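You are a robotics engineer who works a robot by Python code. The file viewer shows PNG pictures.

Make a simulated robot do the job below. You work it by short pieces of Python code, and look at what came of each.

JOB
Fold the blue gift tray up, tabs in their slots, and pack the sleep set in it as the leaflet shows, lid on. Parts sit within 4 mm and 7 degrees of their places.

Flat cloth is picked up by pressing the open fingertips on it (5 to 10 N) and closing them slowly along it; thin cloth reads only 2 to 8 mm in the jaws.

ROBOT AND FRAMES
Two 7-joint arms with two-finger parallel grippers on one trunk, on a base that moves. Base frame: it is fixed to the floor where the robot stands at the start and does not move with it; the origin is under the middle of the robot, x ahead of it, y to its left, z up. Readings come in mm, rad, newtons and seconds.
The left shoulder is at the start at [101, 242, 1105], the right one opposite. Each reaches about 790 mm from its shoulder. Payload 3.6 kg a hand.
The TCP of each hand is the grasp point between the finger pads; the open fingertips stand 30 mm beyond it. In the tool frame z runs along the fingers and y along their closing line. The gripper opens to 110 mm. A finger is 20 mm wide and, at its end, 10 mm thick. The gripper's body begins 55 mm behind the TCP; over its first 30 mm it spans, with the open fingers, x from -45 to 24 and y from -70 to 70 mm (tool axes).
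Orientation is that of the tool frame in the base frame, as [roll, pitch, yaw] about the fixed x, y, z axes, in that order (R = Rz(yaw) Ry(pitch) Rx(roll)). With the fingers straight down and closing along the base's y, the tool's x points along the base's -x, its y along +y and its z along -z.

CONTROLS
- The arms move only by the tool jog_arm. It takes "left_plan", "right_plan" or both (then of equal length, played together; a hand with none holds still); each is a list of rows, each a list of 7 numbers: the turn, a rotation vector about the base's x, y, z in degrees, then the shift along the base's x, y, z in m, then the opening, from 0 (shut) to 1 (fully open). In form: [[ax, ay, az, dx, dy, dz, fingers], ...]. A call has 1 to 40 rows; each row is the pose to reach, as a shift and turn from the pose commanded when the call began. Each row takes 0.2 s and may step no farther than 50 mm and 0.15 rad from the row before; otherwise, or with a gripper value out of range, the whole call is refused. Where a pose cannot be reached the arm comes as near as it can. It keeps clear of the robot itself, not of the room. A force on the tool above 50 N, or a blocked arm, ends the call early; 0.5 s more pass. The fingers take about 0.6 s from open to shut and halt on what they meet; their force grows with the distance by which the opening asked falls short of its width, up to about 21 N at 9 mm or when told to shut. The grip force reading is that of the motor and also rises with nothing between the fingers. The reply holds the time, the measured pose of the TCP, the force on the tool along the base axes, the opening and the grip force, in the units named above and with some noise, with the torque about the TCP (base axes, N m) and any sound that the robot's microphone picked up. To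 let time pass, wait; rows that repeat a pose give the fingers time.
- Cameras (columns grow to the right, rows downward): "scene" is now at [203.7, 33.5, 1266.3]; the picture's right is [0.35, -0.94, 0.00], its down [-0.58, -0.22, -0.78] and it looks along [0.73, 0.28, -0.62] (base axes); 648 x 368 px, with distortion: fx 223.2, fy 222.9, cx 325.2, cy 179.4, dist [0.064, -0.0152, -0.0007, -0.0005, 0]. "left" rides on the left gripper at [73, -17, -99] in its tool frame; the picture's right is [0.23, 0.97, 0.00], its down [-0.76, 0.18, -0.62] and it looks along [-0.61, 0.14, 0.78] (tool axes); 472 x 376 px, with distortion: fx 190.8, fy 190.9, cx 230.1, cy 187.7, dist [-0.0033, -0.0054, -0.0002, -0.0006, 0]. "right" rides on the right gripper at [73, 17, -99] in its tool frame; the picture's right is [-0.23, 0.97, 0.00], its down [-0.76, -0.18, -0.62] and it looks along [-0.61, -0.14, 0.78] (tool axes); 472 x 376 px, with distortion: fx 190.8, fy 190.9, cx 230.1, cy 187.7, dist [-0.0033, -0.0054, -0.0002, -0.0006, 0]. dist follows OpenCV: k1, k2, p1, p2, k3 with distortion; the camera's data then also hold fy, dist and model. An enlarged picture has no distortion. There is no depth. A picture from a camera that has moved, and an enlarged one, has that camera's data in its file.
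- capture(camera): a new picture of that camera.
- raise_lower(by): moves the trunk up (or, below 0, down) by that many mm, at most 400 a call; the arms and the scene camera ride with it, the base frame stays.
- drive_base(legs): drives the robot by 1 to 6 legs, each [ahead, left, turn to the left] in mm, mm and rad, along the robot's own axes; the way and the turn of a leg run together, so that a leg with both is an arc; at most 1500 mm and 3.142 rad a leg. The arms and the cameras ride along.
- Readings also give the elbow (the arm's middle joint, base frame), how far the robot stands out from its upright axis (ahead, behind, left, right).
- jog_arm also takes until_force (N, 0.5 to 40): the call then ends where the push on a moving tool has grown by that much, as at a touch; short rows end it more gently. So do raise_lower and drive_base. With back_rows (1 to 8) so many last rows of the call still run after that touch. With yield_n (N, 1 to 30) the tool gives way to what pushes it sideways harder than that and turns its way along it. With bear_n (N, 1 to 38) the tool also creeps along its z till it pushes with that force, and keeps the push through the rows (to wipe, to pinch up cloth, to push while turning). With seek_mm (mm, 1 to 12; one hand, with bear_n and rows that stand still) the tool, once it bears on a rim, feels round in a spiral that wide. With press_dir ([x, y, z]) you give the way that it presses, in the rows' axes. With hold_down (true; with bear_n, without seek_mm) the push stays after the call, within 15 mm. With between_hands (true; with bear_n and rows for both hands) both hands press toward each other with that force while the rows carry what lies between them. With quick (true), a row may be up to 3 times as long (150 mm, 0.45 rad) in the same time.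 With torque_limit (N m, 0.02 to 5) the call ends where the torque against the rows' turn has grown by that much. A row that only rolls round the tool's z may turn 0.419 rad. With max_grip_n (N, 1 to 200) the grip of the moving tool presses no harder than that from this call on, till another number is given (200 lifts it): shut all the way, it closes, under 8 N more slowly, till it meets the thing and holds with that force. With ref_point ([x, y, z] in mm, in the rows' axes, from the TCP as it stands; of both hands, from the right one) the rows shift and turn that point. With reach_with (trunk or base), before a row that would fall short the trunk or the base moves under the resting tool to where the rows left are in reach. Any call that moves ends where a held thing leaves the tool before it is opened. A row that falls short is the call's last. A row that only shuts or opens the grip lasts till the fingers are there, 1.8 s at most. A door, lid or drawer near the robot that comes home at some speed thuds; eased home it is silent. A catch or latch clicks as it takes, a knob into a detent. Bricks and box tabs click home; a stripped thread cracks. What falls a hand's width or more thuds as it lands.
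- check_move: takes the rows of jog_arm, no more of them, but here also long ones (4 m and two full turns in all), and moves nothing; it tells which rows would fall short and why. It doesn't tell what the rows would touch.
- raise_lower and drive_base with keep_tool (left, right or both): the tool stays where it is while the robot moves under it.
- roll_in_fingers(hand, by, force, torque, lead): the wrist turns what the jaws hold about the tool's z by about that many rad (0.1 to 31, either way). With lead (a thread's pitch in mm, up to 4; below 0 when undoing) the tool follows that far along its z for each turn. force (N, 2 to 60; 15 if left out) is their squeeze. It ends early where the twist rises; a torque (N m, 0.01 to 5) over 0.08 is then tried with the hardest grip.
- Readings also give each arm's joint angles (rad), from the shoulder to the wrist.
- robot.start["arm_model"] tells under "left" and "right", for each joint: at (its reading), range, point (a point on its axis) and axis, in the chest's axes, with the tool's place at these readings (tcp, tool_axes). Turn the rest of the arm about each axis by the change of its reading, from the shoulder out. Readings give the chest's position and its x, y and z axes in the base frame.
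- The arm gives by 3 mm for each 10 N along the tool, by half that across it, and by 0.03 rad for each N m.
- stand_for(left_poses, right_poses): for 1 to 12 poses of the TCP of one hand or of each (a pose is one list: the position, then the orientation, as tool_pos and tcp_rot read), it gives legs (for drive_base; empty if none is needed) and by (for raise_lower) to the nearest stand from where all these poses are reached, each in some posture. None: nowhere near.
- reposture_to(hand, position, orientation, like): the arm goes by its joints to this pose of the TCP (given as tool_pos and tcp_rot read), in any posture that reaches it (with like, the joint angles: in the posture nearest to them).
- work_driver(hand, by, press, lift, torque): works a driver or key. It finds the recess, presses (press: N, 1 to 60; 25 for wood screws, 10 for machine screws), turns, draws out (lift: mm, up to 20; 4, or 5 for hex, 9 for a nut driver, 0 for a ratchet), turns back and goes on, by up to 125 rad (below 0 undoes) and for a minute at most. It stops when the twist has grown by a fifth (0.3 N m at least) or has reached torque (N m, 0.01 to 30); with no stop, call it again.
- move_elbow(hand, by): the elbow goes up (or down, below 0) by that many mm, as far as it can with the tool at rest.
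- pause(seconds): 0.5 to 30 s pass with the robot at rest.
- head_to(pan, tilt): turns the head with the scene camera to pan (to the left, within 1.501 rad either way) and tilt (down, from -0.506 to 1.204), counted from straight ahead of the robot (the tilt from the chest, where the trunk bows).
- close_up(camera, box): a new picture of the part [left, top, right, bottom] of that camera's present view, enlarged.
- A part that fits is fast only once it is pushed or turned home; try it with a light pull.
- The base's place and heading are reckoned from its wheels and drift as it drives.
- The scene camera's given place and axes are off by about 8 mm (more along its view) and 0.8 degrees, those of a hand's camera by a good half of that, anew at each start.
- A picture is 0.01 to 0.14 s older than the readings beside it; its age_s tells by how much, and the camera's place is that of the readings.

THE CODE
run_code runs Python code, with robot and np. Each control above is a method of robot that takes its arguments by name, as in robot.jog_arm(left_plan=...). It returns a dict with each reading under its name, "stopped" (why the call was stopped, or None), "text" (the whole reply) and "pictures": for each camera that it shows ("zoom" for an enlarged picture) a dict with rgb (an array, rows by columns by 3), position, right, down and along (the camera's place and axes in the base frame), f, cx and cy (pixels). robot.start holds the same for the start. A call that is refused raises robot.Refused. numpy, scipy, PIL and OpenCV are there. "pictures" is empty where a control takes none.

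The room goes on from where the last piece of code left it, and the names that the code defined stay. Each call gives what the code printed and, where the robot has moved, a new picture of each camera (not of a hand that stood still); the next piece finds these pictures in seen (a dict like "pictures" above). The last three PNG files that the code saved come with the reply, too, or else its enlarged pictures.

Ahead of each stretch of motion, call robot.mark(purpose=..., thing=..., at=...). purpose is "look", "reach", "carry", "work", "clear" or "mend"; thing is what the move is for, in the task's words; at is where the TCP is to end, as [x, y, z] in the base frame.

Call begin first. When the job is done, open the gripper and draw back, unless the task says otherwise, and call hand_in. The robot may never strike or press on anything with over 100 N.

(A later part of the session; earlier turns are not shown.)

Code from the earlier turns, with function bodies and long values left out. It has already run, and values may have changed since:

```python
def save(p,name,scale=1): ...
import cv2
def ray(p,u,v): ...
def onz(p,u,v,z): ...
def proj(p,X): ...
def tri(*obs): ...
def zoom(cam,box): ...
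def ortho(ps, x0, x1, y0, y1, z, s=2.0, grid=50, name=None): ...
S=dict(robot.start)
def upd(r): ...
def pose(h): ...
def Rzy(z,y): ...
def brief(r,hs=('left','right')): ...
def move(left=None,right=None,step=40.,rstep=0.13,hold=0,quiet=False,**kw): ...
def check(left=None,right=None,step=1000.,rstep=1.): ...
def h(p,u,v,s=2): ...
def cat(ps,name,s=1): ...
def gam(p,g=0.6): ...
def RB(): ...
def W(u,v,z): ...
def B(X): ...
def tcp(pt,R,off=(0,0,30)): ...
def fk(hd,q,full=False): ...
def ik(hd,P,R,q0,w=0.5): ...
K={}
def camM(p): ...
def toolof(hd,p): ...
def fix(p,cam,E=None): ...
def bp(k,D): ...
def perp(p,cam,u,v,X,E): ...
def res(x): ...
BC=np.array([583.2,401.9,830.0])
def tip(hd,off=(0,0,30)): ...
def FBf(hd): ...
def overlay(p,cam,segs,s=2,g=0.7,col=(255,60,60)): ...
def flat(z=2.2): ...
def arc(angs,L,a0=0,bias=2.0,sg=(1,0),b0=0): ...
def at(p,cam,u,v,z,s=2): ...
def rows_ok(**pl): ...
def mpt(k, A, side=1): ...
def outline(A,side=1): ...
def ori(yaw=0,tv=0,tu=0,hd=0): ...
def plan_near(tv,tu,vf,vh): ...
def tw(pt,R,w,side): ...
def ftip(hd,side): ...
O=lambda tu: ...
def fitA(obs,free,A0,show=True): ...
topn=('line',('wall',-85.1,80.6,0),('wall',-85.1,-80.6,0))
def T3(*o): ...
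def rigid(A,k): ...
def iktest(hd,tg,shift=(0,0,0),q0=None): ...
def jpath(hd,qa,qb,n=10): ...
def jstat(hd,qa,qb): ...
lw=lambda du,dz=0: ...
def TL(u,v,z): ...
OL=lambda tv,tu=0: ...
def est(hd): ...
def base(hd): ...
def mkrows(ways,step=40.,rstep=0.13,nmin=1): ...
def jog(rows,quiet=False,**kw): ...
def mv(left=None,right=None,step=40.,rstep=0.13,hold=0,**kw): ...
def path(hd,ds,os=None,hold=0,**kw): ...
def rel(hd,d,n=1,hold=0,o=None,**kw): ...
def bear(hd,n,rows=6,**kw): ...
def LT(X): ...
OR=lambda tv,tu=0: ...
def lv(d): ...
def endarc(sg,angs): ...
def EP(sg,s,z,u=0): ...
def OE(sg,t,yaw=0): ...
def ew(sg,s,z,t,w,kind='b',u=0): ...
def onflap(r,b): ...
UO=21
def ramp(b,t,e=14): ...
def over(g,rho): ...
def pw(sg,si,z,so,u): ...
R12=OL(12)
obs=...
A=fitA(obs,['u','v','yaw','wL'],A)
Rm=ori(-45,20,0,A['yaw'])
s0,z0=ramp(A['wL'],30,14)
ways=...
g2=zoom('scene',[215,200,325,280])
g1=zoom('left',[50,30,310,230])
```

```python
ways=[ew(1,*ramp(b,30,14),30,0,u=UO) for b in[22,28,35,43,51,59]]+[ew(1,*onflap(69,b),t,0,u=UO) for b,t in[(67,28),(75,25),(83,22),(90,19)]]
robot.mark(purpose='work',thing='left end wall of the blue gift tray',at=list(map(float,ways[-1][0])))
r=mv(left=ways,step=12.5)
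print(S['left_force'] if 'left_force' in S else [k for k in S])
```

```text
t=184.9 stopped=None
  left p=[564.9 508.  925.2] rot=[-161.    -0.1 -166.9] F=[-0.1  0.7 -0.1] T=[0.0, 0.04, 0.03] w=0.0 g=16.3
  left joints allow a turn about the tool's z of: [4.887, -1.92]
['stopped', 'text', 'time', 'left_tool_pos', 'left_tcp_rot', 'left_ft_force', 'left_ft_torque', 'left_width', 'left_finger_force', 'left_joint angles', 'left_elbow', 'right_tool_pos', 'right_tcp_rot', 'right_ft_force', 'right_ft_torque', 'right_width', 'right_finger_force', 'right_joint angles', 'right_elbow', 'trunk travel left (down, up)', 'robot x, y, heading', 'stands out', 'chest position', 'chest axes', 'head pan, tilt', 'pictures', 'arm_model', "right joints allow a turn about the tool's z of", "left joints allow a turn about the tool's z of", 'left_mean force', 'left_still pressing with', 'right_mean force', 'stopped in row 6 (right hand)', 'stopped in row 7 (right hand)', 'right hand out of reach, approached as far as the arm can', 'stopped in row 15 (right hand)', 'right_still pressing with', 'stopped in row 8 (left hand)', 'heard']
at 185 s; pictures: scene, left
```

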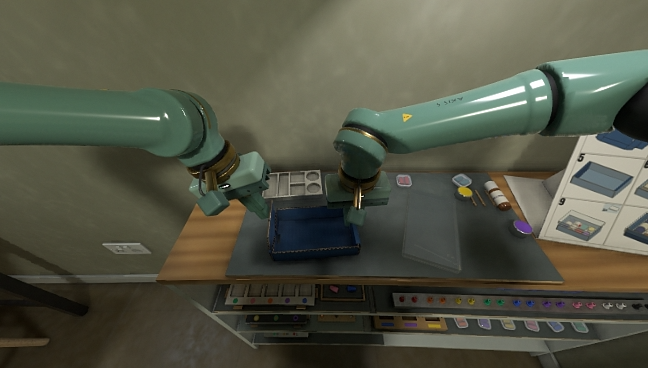

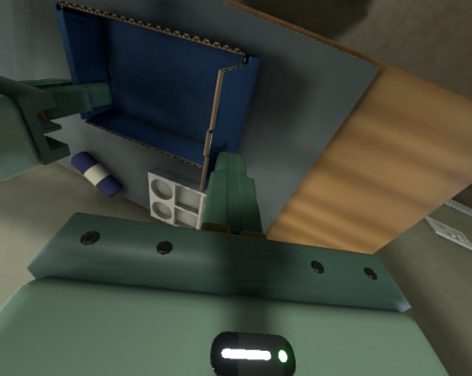

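```python
A2=dict(A); A2.update(wL=90,eLn=90,eLf=90)
pl=zoom('left',[120,10,320,230]); ps=zoom('scene',[240,170,380,280])
cat([overlay(pl,'left',outline(A2),s=1),gam(ps,0.7)],'a.png',1)
print(pl['rgb'].shape, LT(*ftip('left',1)), LT(*ftip('right',1)))
```

```text
Traceback (most recent call last):
  File "code96", line 4, in <module>
    print(pl['rgb'].shape, LT(*ftip('left',1)), LT(*ftip('right',1)))
                           ~~^^^^^^^^^^^^^^^^^
TypeError: LT() takes 1 positional argument but 3 were given
at 185 s; pictures: a.png
```

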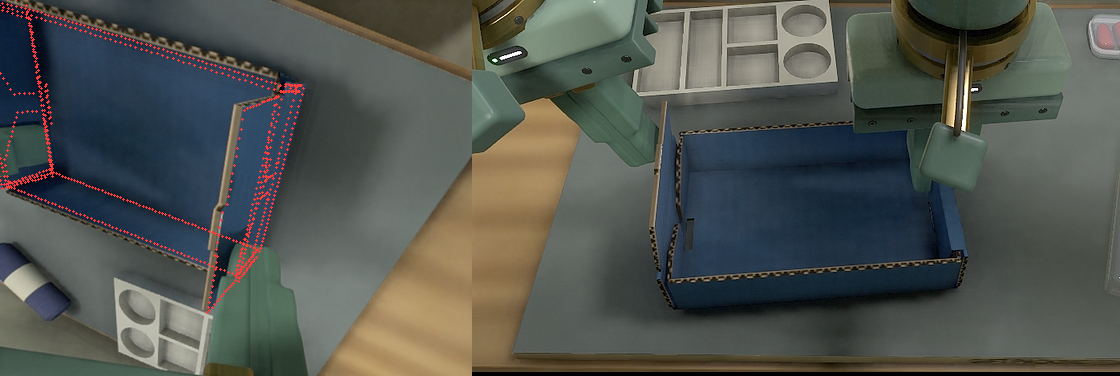

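```python
ways=[ew(1,*over(g,rho),t,w,u=UO) for g,rho,t,w in[(12,28,16,1),(26,28.5,12,7),(40,29.5,8,15),(55,31,4,24),(70,33.5,1,32),(85,36,0,34)]]
robot.mark(purpose='work',thing='left end flap of the tray, roll over',at=list(map(float,ways[-1][0])))
r=mv(left=ways,step=5)
print(LT(ftip('left',1)), LT(ftip('left',-1)))
pl=zoom('left',[120,60,320,260]); ps=zoom('scene',[240,170,380,280])
cat([gam(pl,0.7),gam(ps,0.7)],'a.png',1.3)
```

```text
t=188.1 stopped=None
  left p=[572.9 479.5 906.5] rot=[-179.9    0.3 -166.8] F=[ 0.6 -0.6  1.8] T=[-0.01, -0.05, 0.03] w=34.6 g=0.1
  left joints allow a turn about the tool's z of: [5.585, -1.571]
[21.33 90.47 46.46] [21.42 55.87 46.55]
at 188 s; pictures: scene, left, a.png
```

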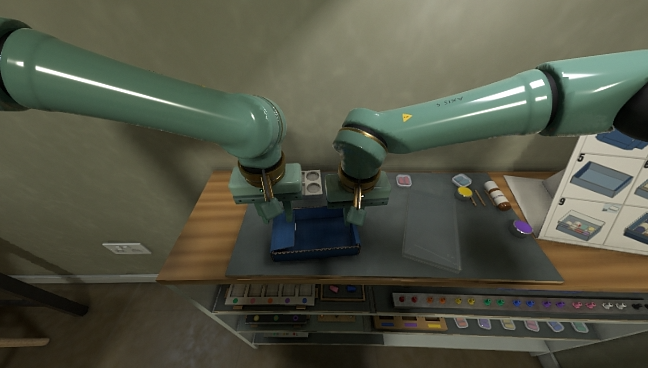

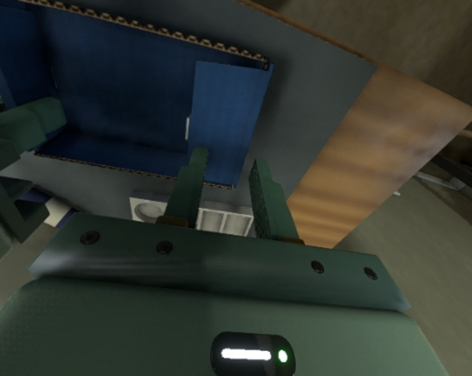

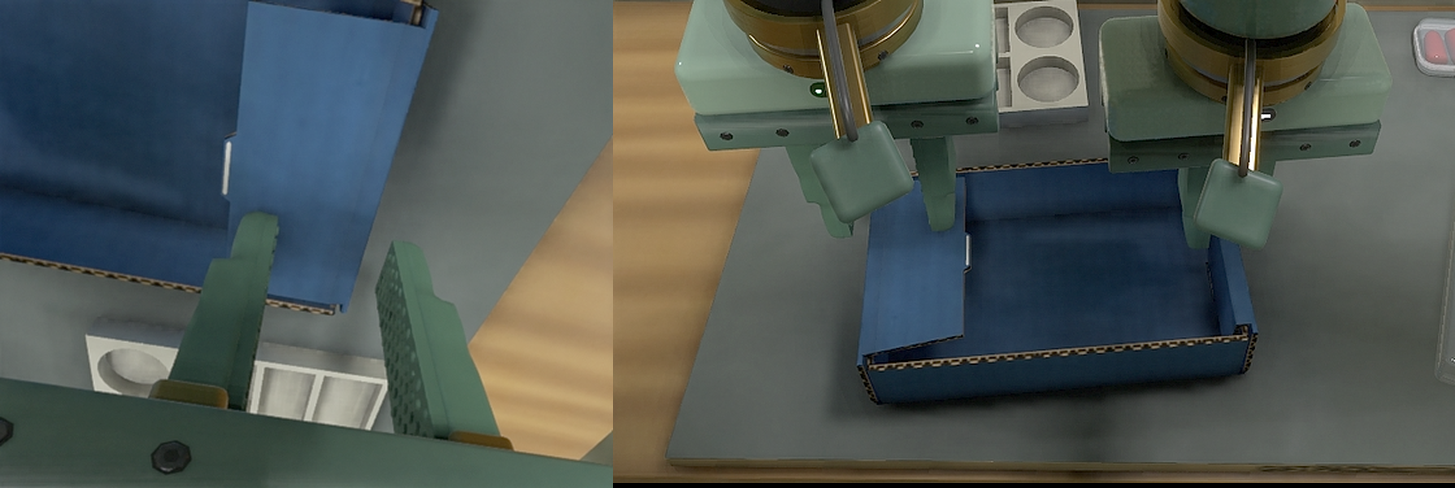

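```python
ways=[pw(1,si,z,so,UO) for si,z,so in[(-27.3,39,5.5),(-27,32.5,3.4),(-25.5,26,2.4),(-23.3,21,2),(-20.5,17.5,1.8)]]
robot.mark(purpose='work',thing='left end flap of the tray, tuck in',at=list(map(float,ways[-1][0])))
r=mv(left=ways,step=3.6)
print(LT(ftip('left',1)), LT(ftip('left',-1)), S['right_ft_force'])
pl=zoom('left',[120,60,320,260]); ps=zoom('scene',[240,170,380,280])
cat([gam(pl,0.7),gam(ps,0.7)],'a.png',1.3)
```

```text
t=190.4 stopped=None
  left p=[572.  478.9 878.8] rot=[ 179.8   -0.2 -167. ] F=[1.5 0.2 3.4] T=[-0.02, 0.01, 0.05] w=23.6 g=1.4
  left joints allow a turn about the tool's z of: [5.585, -1.571]
[20.1  84.78 18.84] [20.09 61.18 18.76] [-0.7, -0.1, 15.0]
at 190 s; pictures: scene, left, a.png
```

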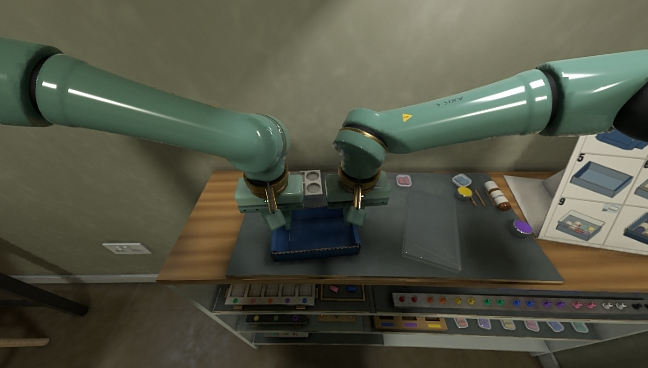

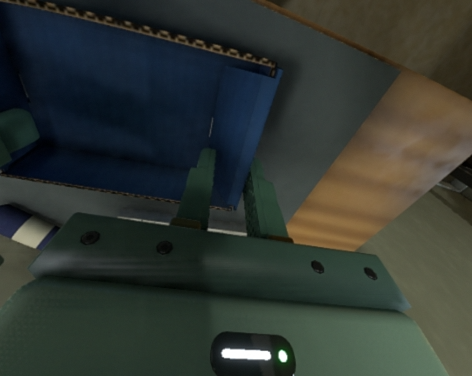

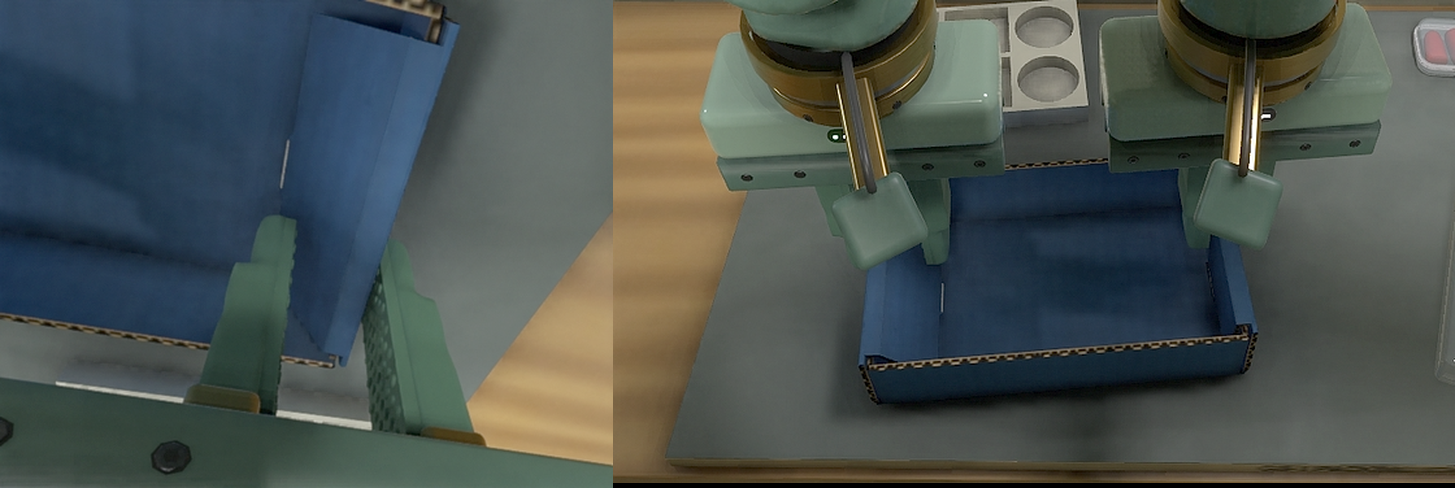

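```python
ways=[pw(1,-16,18,1.6,UO),pw(1,-12,18.5,1.4,UO),pw(1,-8.5,18.5,1.2,UO)]
Rr=ways[-1][1]; Pm=pw(1,-7.8,18.5,1.2,UO)[0]
ways+=[(Pm,Rr,4),(Pm,Rr,0)]
robot.mark(purpose='work',thing='left tab into its slot',at=list(map(float,Pm)))
r=mv(left=ways,step=5,hold=2)
print(LT(ftip('left',1)), LT(ftip('left',-1)), S['right_ft_force'], r.get('heard'))
pl=zoom('left',[120,60,320,260]); ps=zoom('scene',[240,170,380,280])
cat([gam(pl,0.7),gam(ps,0.7)],'a.png',1.3)
```

```text
t=192.2 stopped=None
  left p=[571.7 486.8 879.6] rot=[-179.9   -0.1 -166.8] F=[0.6 0.4 4.1] T=[0.02, 0.02, 0.08] w=8.6 g=21.3
  left joints allow a turn about the tool's z of: [5.585, -1.571]
[21.61 84.85 19.59] [21.63 76.25 19.61] [0.3, -0.3, 14.3] None
at 192 s; pictures: scene, left, a.png
```

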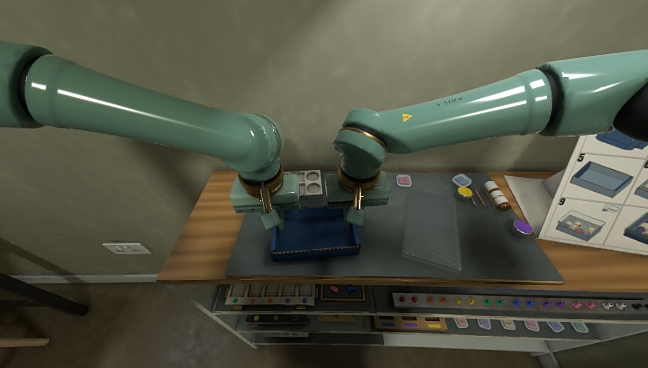

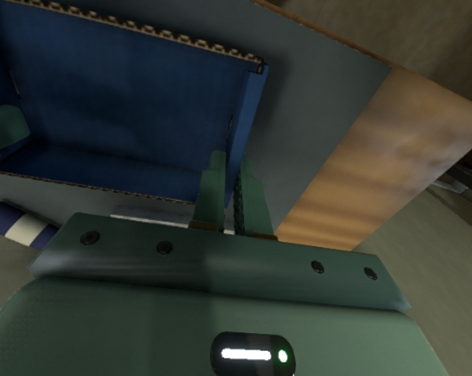

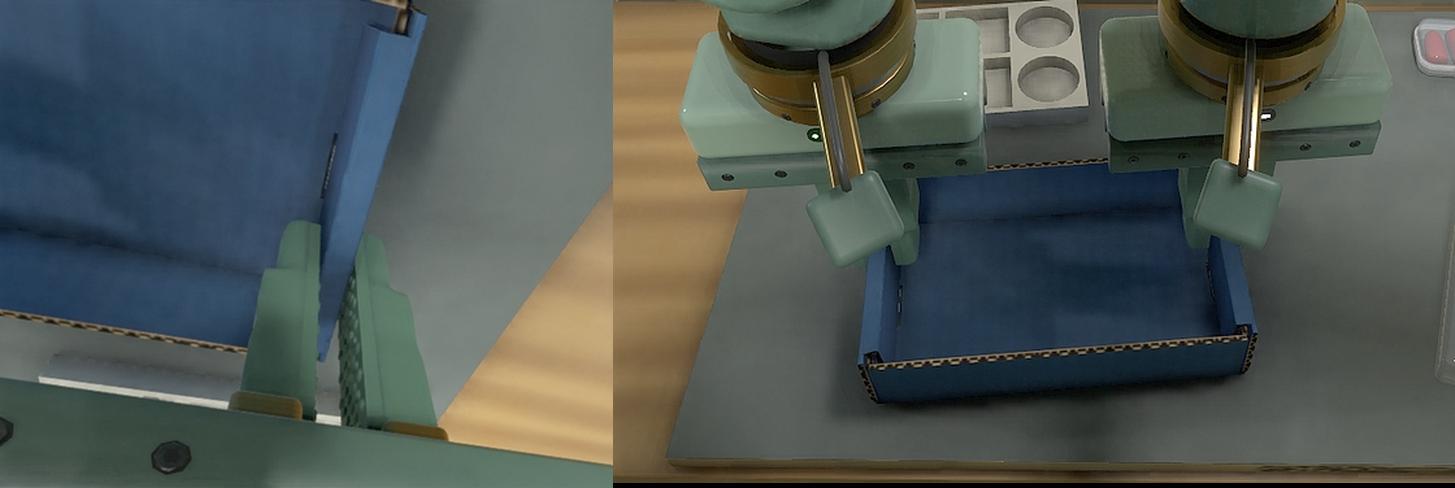

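```python
robot.mark(purpose='work',thing='left tab, press home in its slot',at=list(map(float,pose('left')[0]+[0,0,-7])))
r=rel('left',(0,0,-9),n=4,hold=2,max_grip_n=12)
print(r['text'][-900:])
print(LT(ftip('left',1)), LT(ftip('left',-1)), S['right_ft_force'], r.get('heard'))
pl=zoom('left',[170,60,300,200]); ps=zoom('scene',[240,170,380,280])
cat([gam(pl,0.6),gam(ps,0.7)],'a.png',1.3)
```

```text
t=193.5 stopped=None
  left p=[572.5 486.6 876.6] rot=[-180.     0.2 -167. ] F=[-1.1  1.4 15.6] T=[0.06, 0.04, 0.14] w=8.6 g=12.7
  left joints allow a turn about the tool's z of: [5.585, -1.571] | heard: click
[-0.63, 1.79, 17.01]
left_ft_torque: [0.06, 0.04, 0.14]
left_width: 8.6
left_finger_force: 12.7
left_joint angles: [2.15, 0.449, -2.108, 1.967, 2.101, -1.307, 1.833]
left_elbow: [462.0, 724.4, 1188.6]
right_tool_pos: [609.1, 330.1, 874.6]
right_tcp_rot: [3.136, 0.004, -2.9]
right_ft_force: [1.2, 0.3, 14.4]
right_mean force: [1.26, 0.65, 14.42]
right_ft_torque: [-0.01, 0.03, -0.04]
right_width: 9.0
right_finger_force: 13.0
right_joint angles: [2.035, 0.34, -1.97, 1.834, -1.841, 1.428, -2.217]
right_elbow: [579.9, 57.1, 1165.6]
left joints allow a turn about the tool's z of: [5.585, -1.571]
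trunk travel left (down, up): [-222.0, 542.0]
robot x, y, heading: [141.6, 315.4, 0.154]
stands out: [525.0, 284.0, 425.0, 386.0]
chest position: [218.3, 327.3, 1107.8]
chest axes: [[0.9625, 0.1496, -0.2262], [-0.1536, 0.9881, -0.0001], [0.2235, 0.0349, 0.9741]]
head pan, tilt: [0.0, 0.799]
heard: click
[22.53 84.54 16.6 ] [22.53 75.94 16.6 ] [1.2, 0.3, 14.4] click
at 194 s; pictures: scene, left, a.png
```

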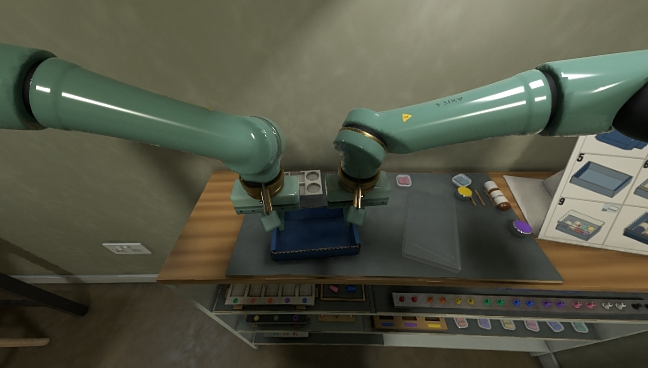

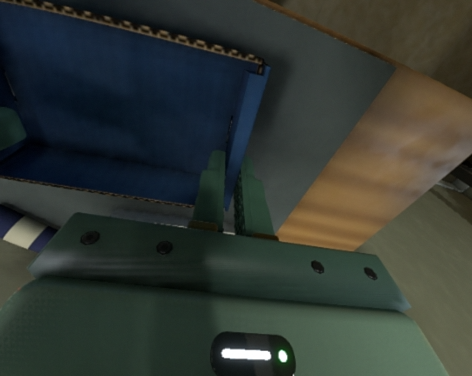

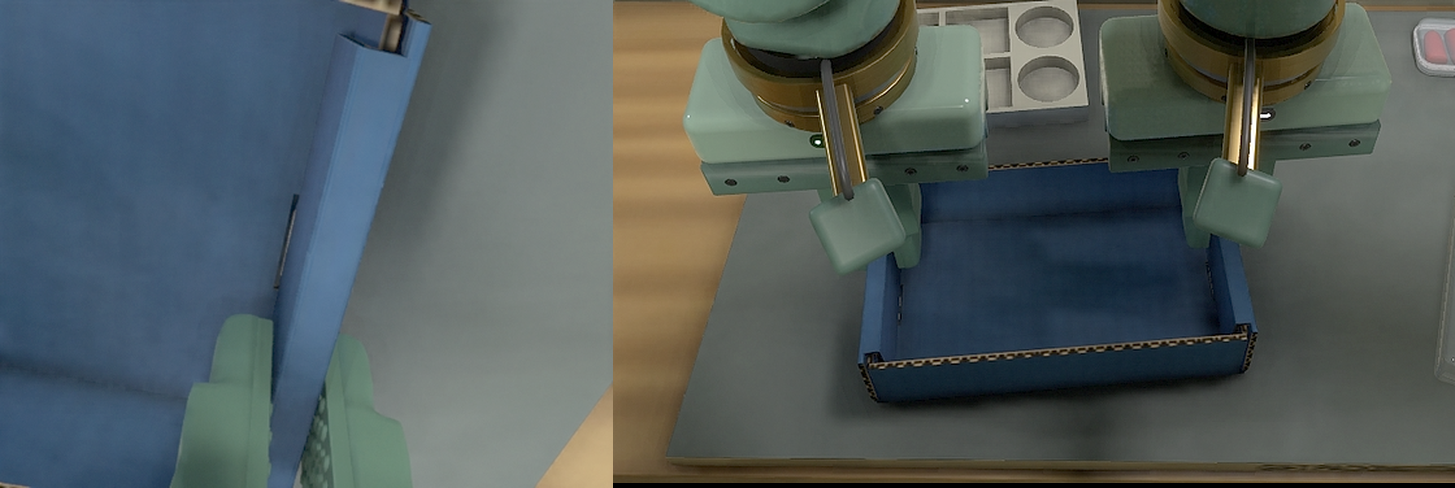

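```python
print(list(K))
cat([gam(K['s_ins'],0.8),gam(K['l_ins'],0.8)],'a.png',1.3)
cat([gam(K['l_ins2'],0.8),gam(K['r_ins'],0.8)],'b.png',1.4)
cat([gam(K['s_right'],0.8),gam(K['r_right'],0.8)],'c.png',1.3)
for k in ['s_ins','l_ins','l_ins2','r_ins']: print(k,K[k]['rgb'].shape,B(K[k]['position']).round())
```

```text
['s_ins', 's_roll', 's_right', 's_lid', 'r_ins', 'r_roll', 'r_right', 'r_lid', 'l_ins', 'l_ins2', 'r_lid2', 'r_lid3']
s_ins (372, 648, 3) [-249.  -21.  424.]
l_ins (376, 472, 3) [-140.  406.  395.]
l_ins2 (376, 472, 3) [ 34. 143. 217.]
r_ins (376, 472, 3) [-86. -62. 377.]
at 194 s; pictures: a.png, b.png, c.png
```

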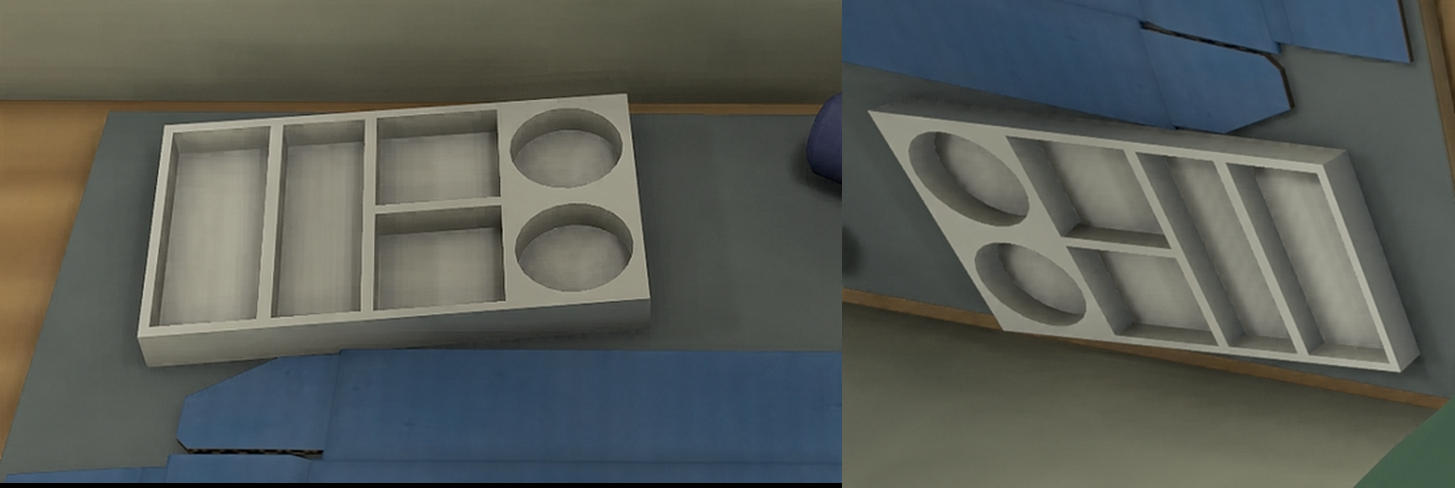

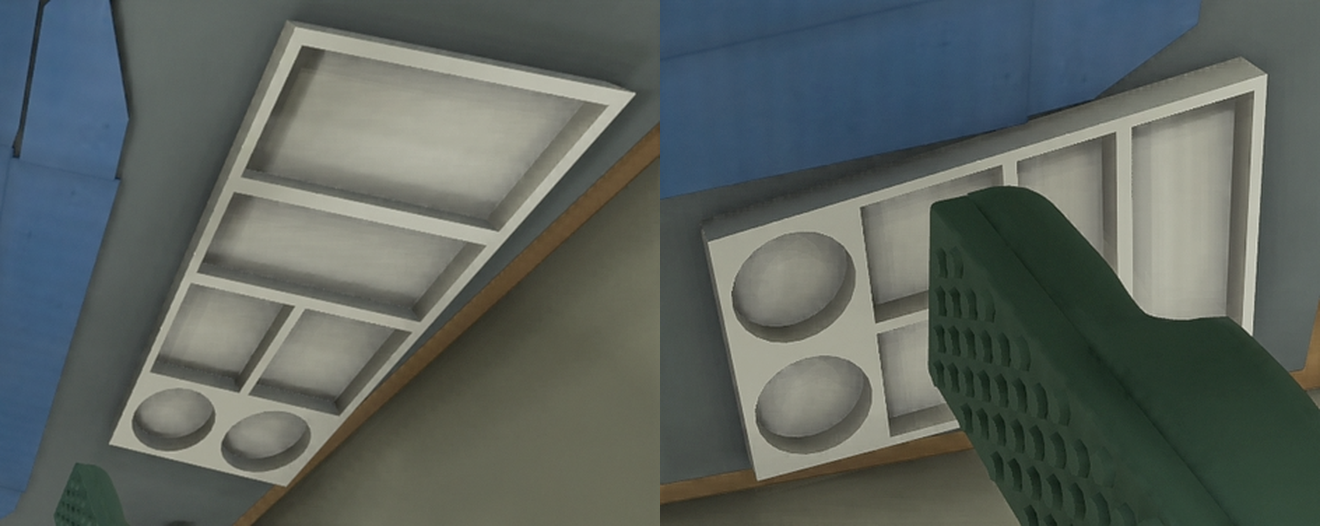

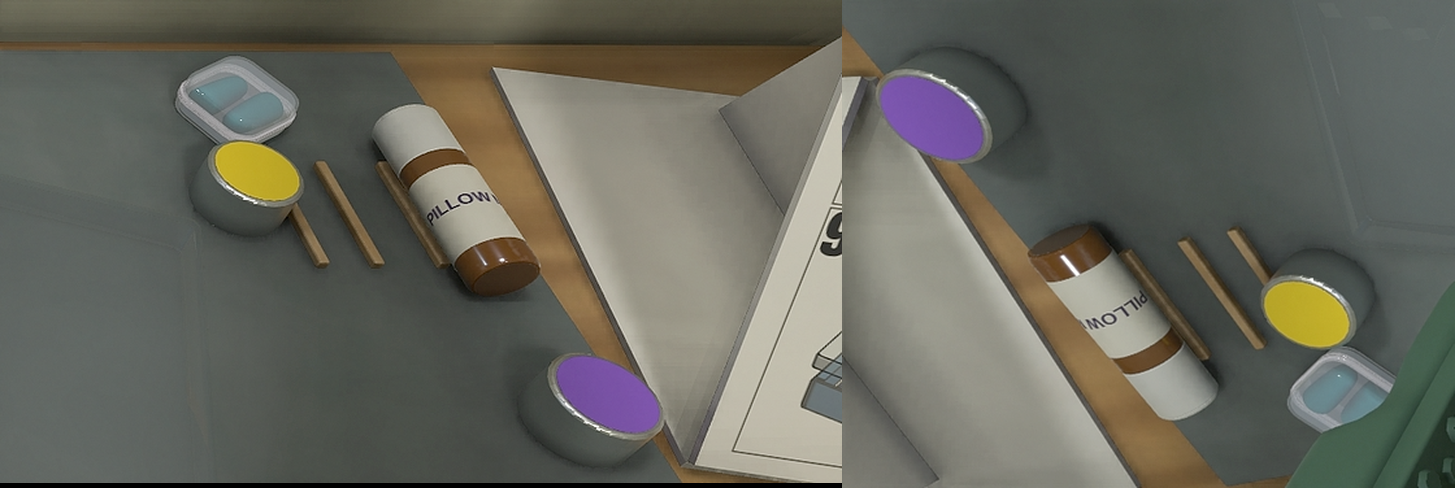

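```python
a=(K['s_ins'],'scene');b=(K['l_ins'],'left');c=(K['l_ins2'],'left');d=(K['r_ins'],'right')
NL=T3((*a,138,336,1.3),(*b,487,165,1.3),(*c,296,27,1.4),(*d,607,75,1.4))
NR=T3((*a,650,297,1.3),(*b,27,111,1.3),(*c,109,444,1.4),(*d,48,240,1.4))
FL=T3((*a,165,126,1.3),(*b,558,371,1.3),(*c,635,93,1.4))
FR=T3((*a,626,94,1.3),(*b,162,330,1.3),(*c,286,487,1.4),(*d,97,480,1.4))
for x in(NL,NR,FL,FR): print(x)
print('bottom',T3((*a,147,366,1.3),(*b,1346-842,149,1.3),(*d,1243-660,58,1.4)))
P4=np.array([x[0] for x in(NL,NR,FL,FR)])
print(P4.mean(0),np.linalg.norm(P4[0]-P4[1]),np.linalg.norm(P4[2]-P4[3]),np.linalg.norm(P4[0]-P4[2]),np.linalg.norm(P4[1]-P4[3]))
dv=P4[0]+P4[2]-P4[1]-P4[3]; print(np.degrees(np.arctan2(-dv[0],dv[1])))
def orthoB(p,cam,cu,cv_,z,yaw=0,hu=60,hv=90,s=5,grid=10,g=0.8):
    q=fix(p,cam); Wd=int(2*hv*s);H=int(2*hu*s)
    vv=hv-(np.arange(Wd)+.5)/s; uu=hu-(np.arange(H)+.5)/s
    V,U=np.meshgrid(vv,uu); c_,s_=np.cos(np.radians(yaw)),np.sin(np.radians(yaw))
    Pb=np.stack([cu+c_*U.ravel()-s_*V.ravel(),cv_+s_*U.ravel()+c_*V.ravel(),np.full(U.size,z)],1)
    Pw=RB().apply(Pb)+np.array(BC)
    uv=proj(q,Pw).astype(np.float32).reshape(H,Wd,2)
    out=cv2.remap(np.ascontiguousarray(gam(p,g)).astype(np.uint8),uv[...,0],uv[...,1],cv2.INTER_CUBIC)
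    if grid:
        for gu in range(-int(hu//grid)*grid,int(hu)+1,grid):
            r_=int((hu-gu)*s)
            if 0<=r_<H: out[r_,::5]=(255,255,0) if gu else (255,0,0); cv2.putText(out,str(gu),(2,r_-2),0,0.35,(255,255,0),1)
        for gv in range(-int(hv//grid)*grid,int(hv)+1,grid):
            c2=int((hv-gv)*s)
            if 0<=c2<Wd: out[::5,c2]=(255,255,0) if gv else (255,0,0); cv2.putText(out,str(gv),(c2+2,10),0,0.35,(255,255,0),1)
    return out
m=P4.mean(0); yw=np.degrees(np.arctan2(-dv[0],dv[1]))
cat([orthoB(*a,m[0],m[1],m[2],yw,50,80,7)],'a.png',1)
cat([orthoB(*c,m[0],m[1],m[2],yw,50,80,7)],'b.png',1)
```

```text
(array([ 80.5, 136.2,  12.9]), [0.6, 1.5, 1.1, 0.7])
(array([95. , -9.2, 14.5]), [0.2, 0.7, 0.5, 0.2])
(array([164.2, 144.5,  14.4]), [0.3, 1.0, 0.9])
(array([179.7,  -0.1,  14.7]), [0.3, 0.7, 0.6, 0.4])
bottom (array([ 79.2, 136. ,   1.2]), [0.3, 1.2, 0.9])
[129.85  67.85  14.12] 146.1299763908829 145.42867667691954 84.12389672382038 85.18767516489694
5.9061411137705
at 194 s; pictures: a.png, b.png
```

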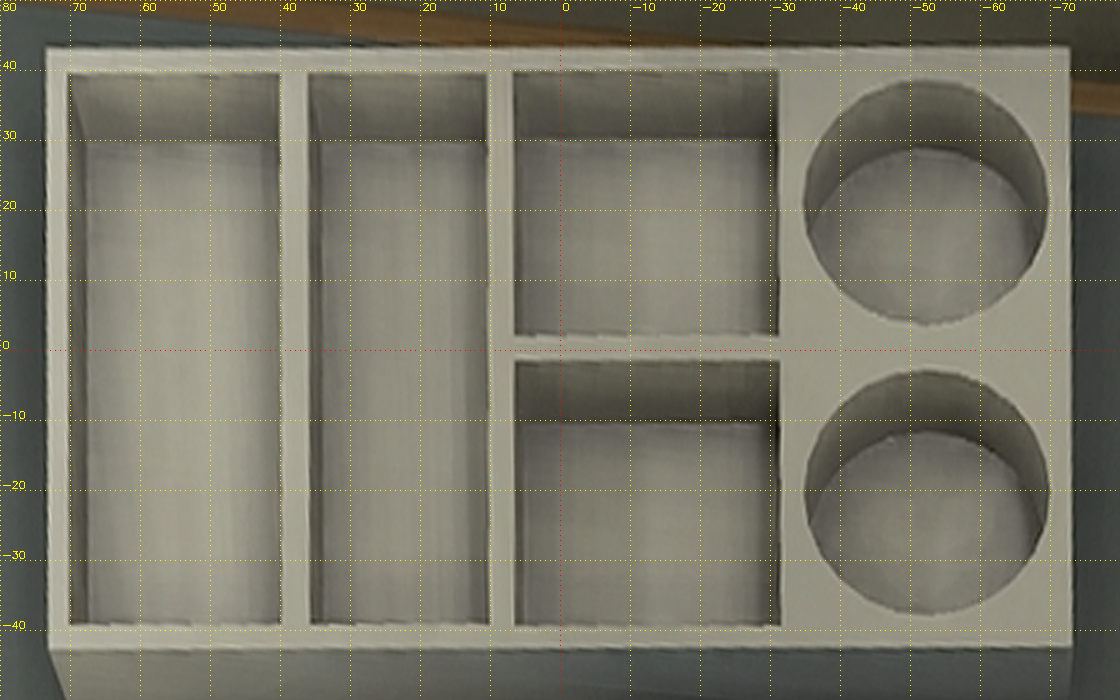

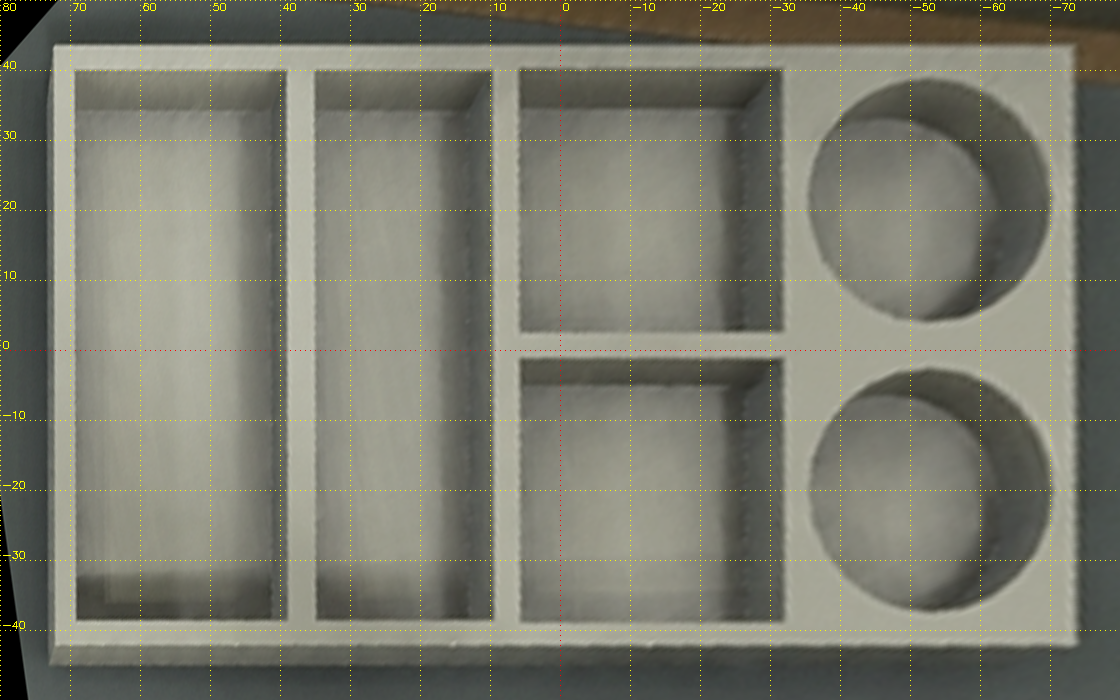

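```python
INS=dict(u=130.4,v=67.9,yaw=5.9,z=14.2)
cat([gam(K['s_roll'],0.8),gam(K['r_roll'],0.8)],'a.png',1.3)
f1=zoom('right',[170,130,330,257]); f2=zoom('left',[170,130,330,257])
cat([gam(f1,0.6),gam(f2,0.6)],'b.png',1.5)
s1=zoom('scene',[440,165,550,245]); s2=zoom('scene',[385,165,425,195])
K['s_r2']=s1;K['s_red']=s2
cat([gam(s1,0.8),gam(s2,0.8)],'c.png',1.4)
print(s1['rgb'].shape,s2['rgb'].shape,B(s1['position']))
```

```text
(372, 648, 3) (372, 648, 3) [-250.49  -20.63  423.5 ]
at 194 s; pictures: a.png, b.png, c.png
```

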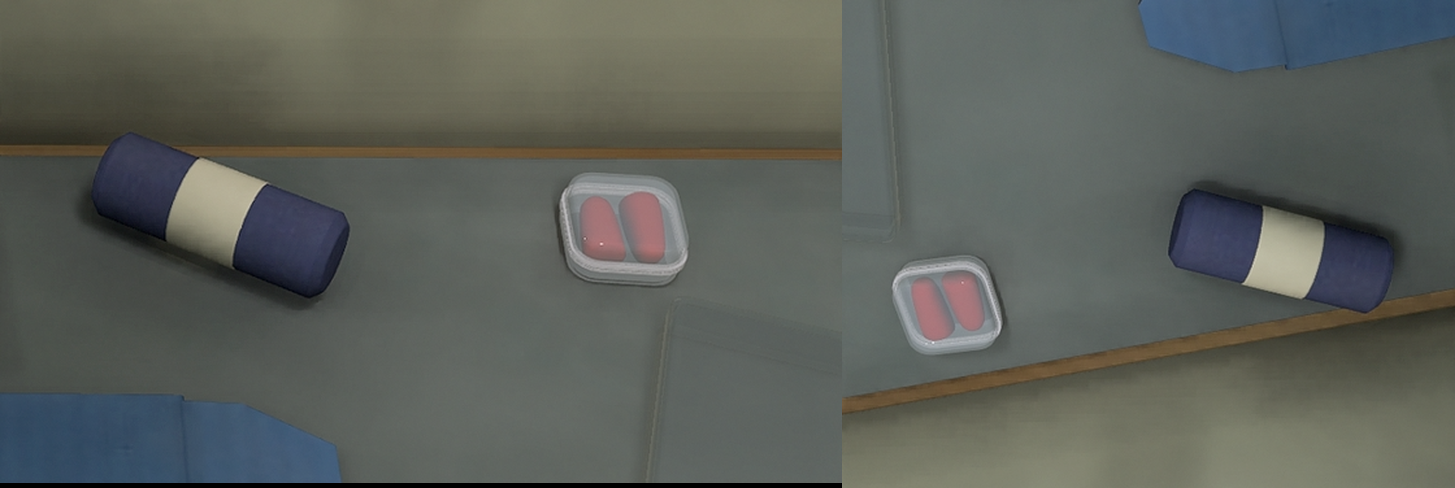

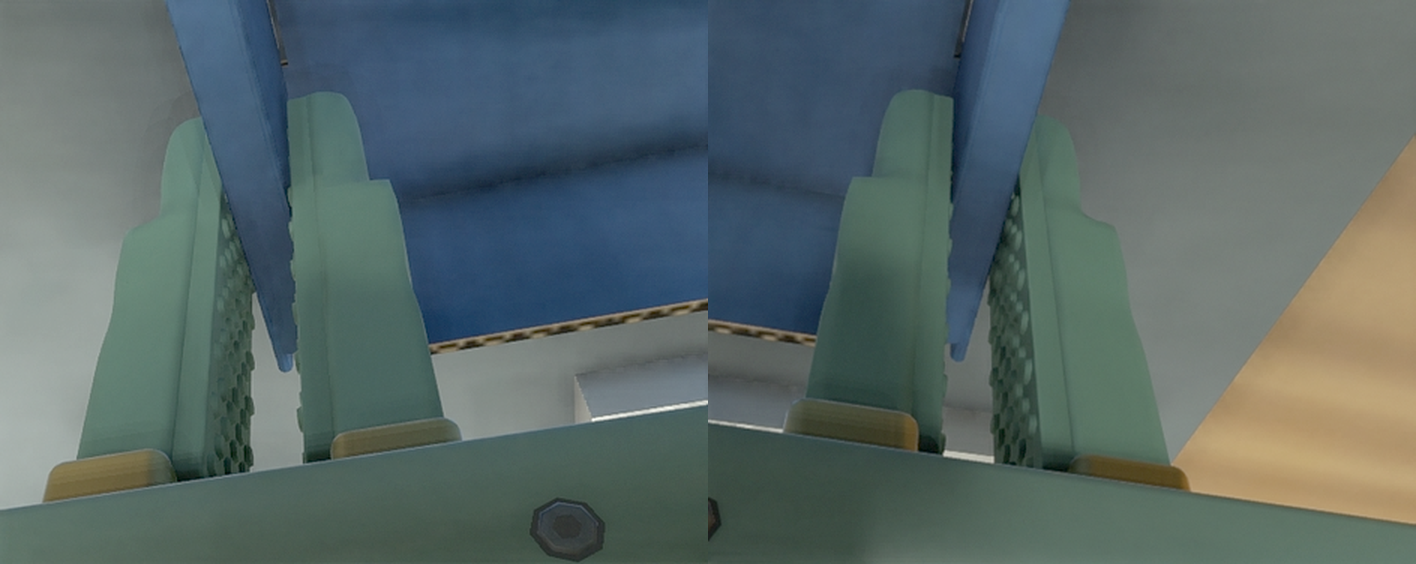

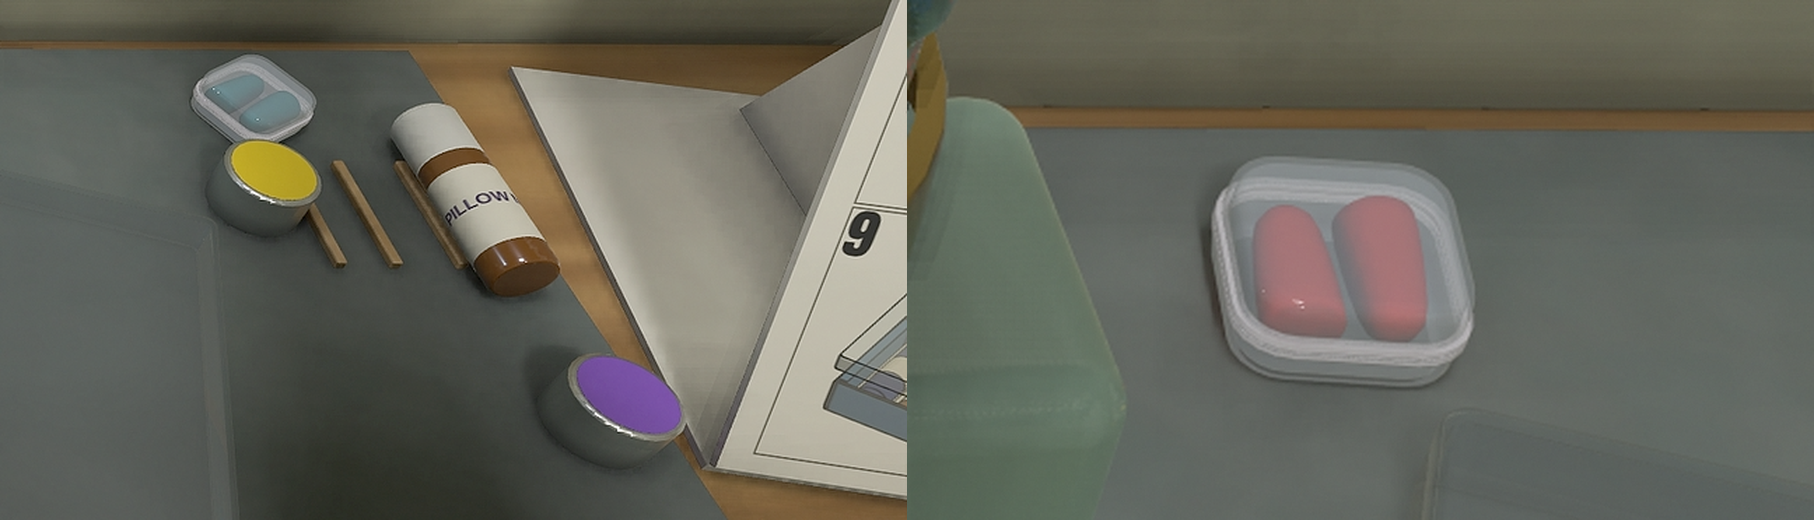

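```python
def intool(p,cam,u,v,s,x=10):
    q=fix(p,cam); P0,R0=pose(cam); d=ray(q,(u+.5)/s-.5,(v+.5)/s-.5)
    o=R0.inv().apply(q['position']-P0); d=R0.inv().apply(d); t=(x-o[0])/d[0]; return (o+t*d).round(1)
for uv in[(288,100),(305,97),(325,91),(348,98),(360,130),(369,178),(390,182),(405,240),(413,288),(440,418),(292,200)]: print(uv,intool(f1,'right',*uv,1.5))
a=(K['s_roll'],'scene');d=(K['r_roll'],'right')
# roll band corners
print('roll end centres', T3((*a,330,254,1.3),(*d,1178-842,226,1.3)))
print('roll mid', T3((*a,218,211,1.3),(*d,1283-842,252,1.3)))
for z in(14,):
  print([at(*a,u,v,z,1.3).round(1) for u,v in[(130,133),(345,213),(97,212),(315,297),(104,166)]])
  print([at(*d,u-842,v,z,1.3).round(1) for u,v in[(1194,190),(1388,238),(1178,265),(1367,312)]])
print('red',T3((*a,624,228,1.3),(*d,948-842,305,1.3)))
a=(K['s_right'],'scene');d=(K['r_right'],'right')
print('yellow top',T3((*a,256,172,1.3),(*d,1307-842,311,1.3)))
print('purple top',T3((*a,607,395,1.3),(*d,933-842,116,1.3)))
print('bottle bottom',T3((*a,504,277,1.3),(*d,1061-842,238,1.3)))
print('teal',T3((*a,237,100,1.3),(*d,1345-842,400,1.3)))
```

```text
(288, 100) [[  10.   -50.8 -164.5]
 [  77.2   16.5  -97.2]]
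(305, 97) [[  10.   -50.8 -164.5]
 [  77.2   16.4  -97.2]]
(325, 91) [[  10.   -50.8 -164.5]
 [  77.2   16.4  -97.2]]
(348, 98) [[  10.   -50.8 -164.5]
 [  77.2   16.4  -97.2]]
(360, 130) [[  10.   -50.8 -164.5]
 [  77.2   16.4  -97.2]]
(369, 178) [[  10.   -50.8 -164.5]
 [  77.2   16.4  -97.2]]
(390, 182) [[  10.   -50.8 -164.5]
 [  77.2   16.4  -97.2]]
(405, 240) [[  10.   -50.8 -164.5]
 [  77.2   16.4  -97.2]]
(413, 288) [[  10.   -50.8 -164.5]
 [  77.2   16.4  -97.2]]
(440, 418) [[  10.   -50.8 -164.5]
 [  77.2   16.4  -97.2]]
(292, 200) [[  10.   -50.8 -164.5]
 [  77.2   16.5  -97.2]]
roll end centres (array([ 126.8, -126.5,   17.2]), [0.6, 0.6])
roll mid (array([145.9, -94.4,  15.7]), [0.2, 0.2])
[array([181.6, -69.7,  14. ]), array([ 146.8, -133.4,   14. ]), array([146.8, -57.9,  14. ]), array([ 112.7, -120.3,   14. ]), array([166.7, -60.8,  14. ])]
[array([ 116. , -118.9,   14. ]), array([149.3, -57.6,  14. ]), array([ 144.3, -131.5,   14. ]), array([179.2, -69.5,  14. ])]
red (array([ 147.5, -219.8,    7.1]), [0.2, 0.2])
yellow top (array([ 100.6, -347.6,   20.2]), [0.0, 0.0])
purple top (array([   6.9, -424. ,   18.4]), [0.1, 0.1])
bottle bottom (array([  57.4, -419.2,   14.2]), [0.3, 0.3])
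teal (array([ 147. , -363.8,   10.3]), [0.4, 0.4])
at 194 s; pictures: none, as the robot has not moved
```

```python
def intool(p,cam,u,v,s,x=10,ax=0):
    q=fix(p,cam); P0,R0=pose(cam); d=np.array(ray(q,(u+.5)/s-.5,(v+.5)/s-.5)[1])
    o=R0.inv().apply(q['position']-P0); d=R0.inv().apply(d); t=(x-o[ax])/d[ax]; return (o+t*d).round(1)
for uv in[(288,100),(305,97),(325,91),(348,98),(360,130),(369,178),(390,182),(405,240),(413,288),(440,418),(292,200)]: print(uv,intool(f1,'right',*uv,1.5))
a=(K['s_right'],'scene');d=(K['r_right'],'right')
cat([orthoB(*a,90,-400,19,0,110,70,4),orthoB(*d,90,-400,19,0,110,70,4)],'a.png',1)
cat([orthoB(*a,90,-400,1.5,0,110,70,4),orthoB(*d,90,-400,1.5,0,110,70,4)],'b.png',1)
cat([orthoB(K['s_red'],'scene',147.5,-219.8,8,0,30,30,10),orthoB(K['r_roll'],'right',147.5,-219.8,8,0,30,30,10)],'c.png',1)
```

```text
(288, 100) [10.   5.2 30.9]
(305, 97) [10.   8.2 30.7]
(325, 91) [10.  11.6 31.3]
(348, 98) [10.  15.2 27.2]
(360, 130) [10.  16.2 16.4]
(369, 178) [10.  16.3  3. ]
(390, 182) [10. 19.  1.]
(405, 240) [ 10.   19.3 -12.4]
(413, 288) [ 10.   19.  -21.7]
(440, 418) [ 10.   18.9 -41.6]
(292, 200) [10.   5.1  1.2]
at 194 s; pictures: a.png, b.png, c.png
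```

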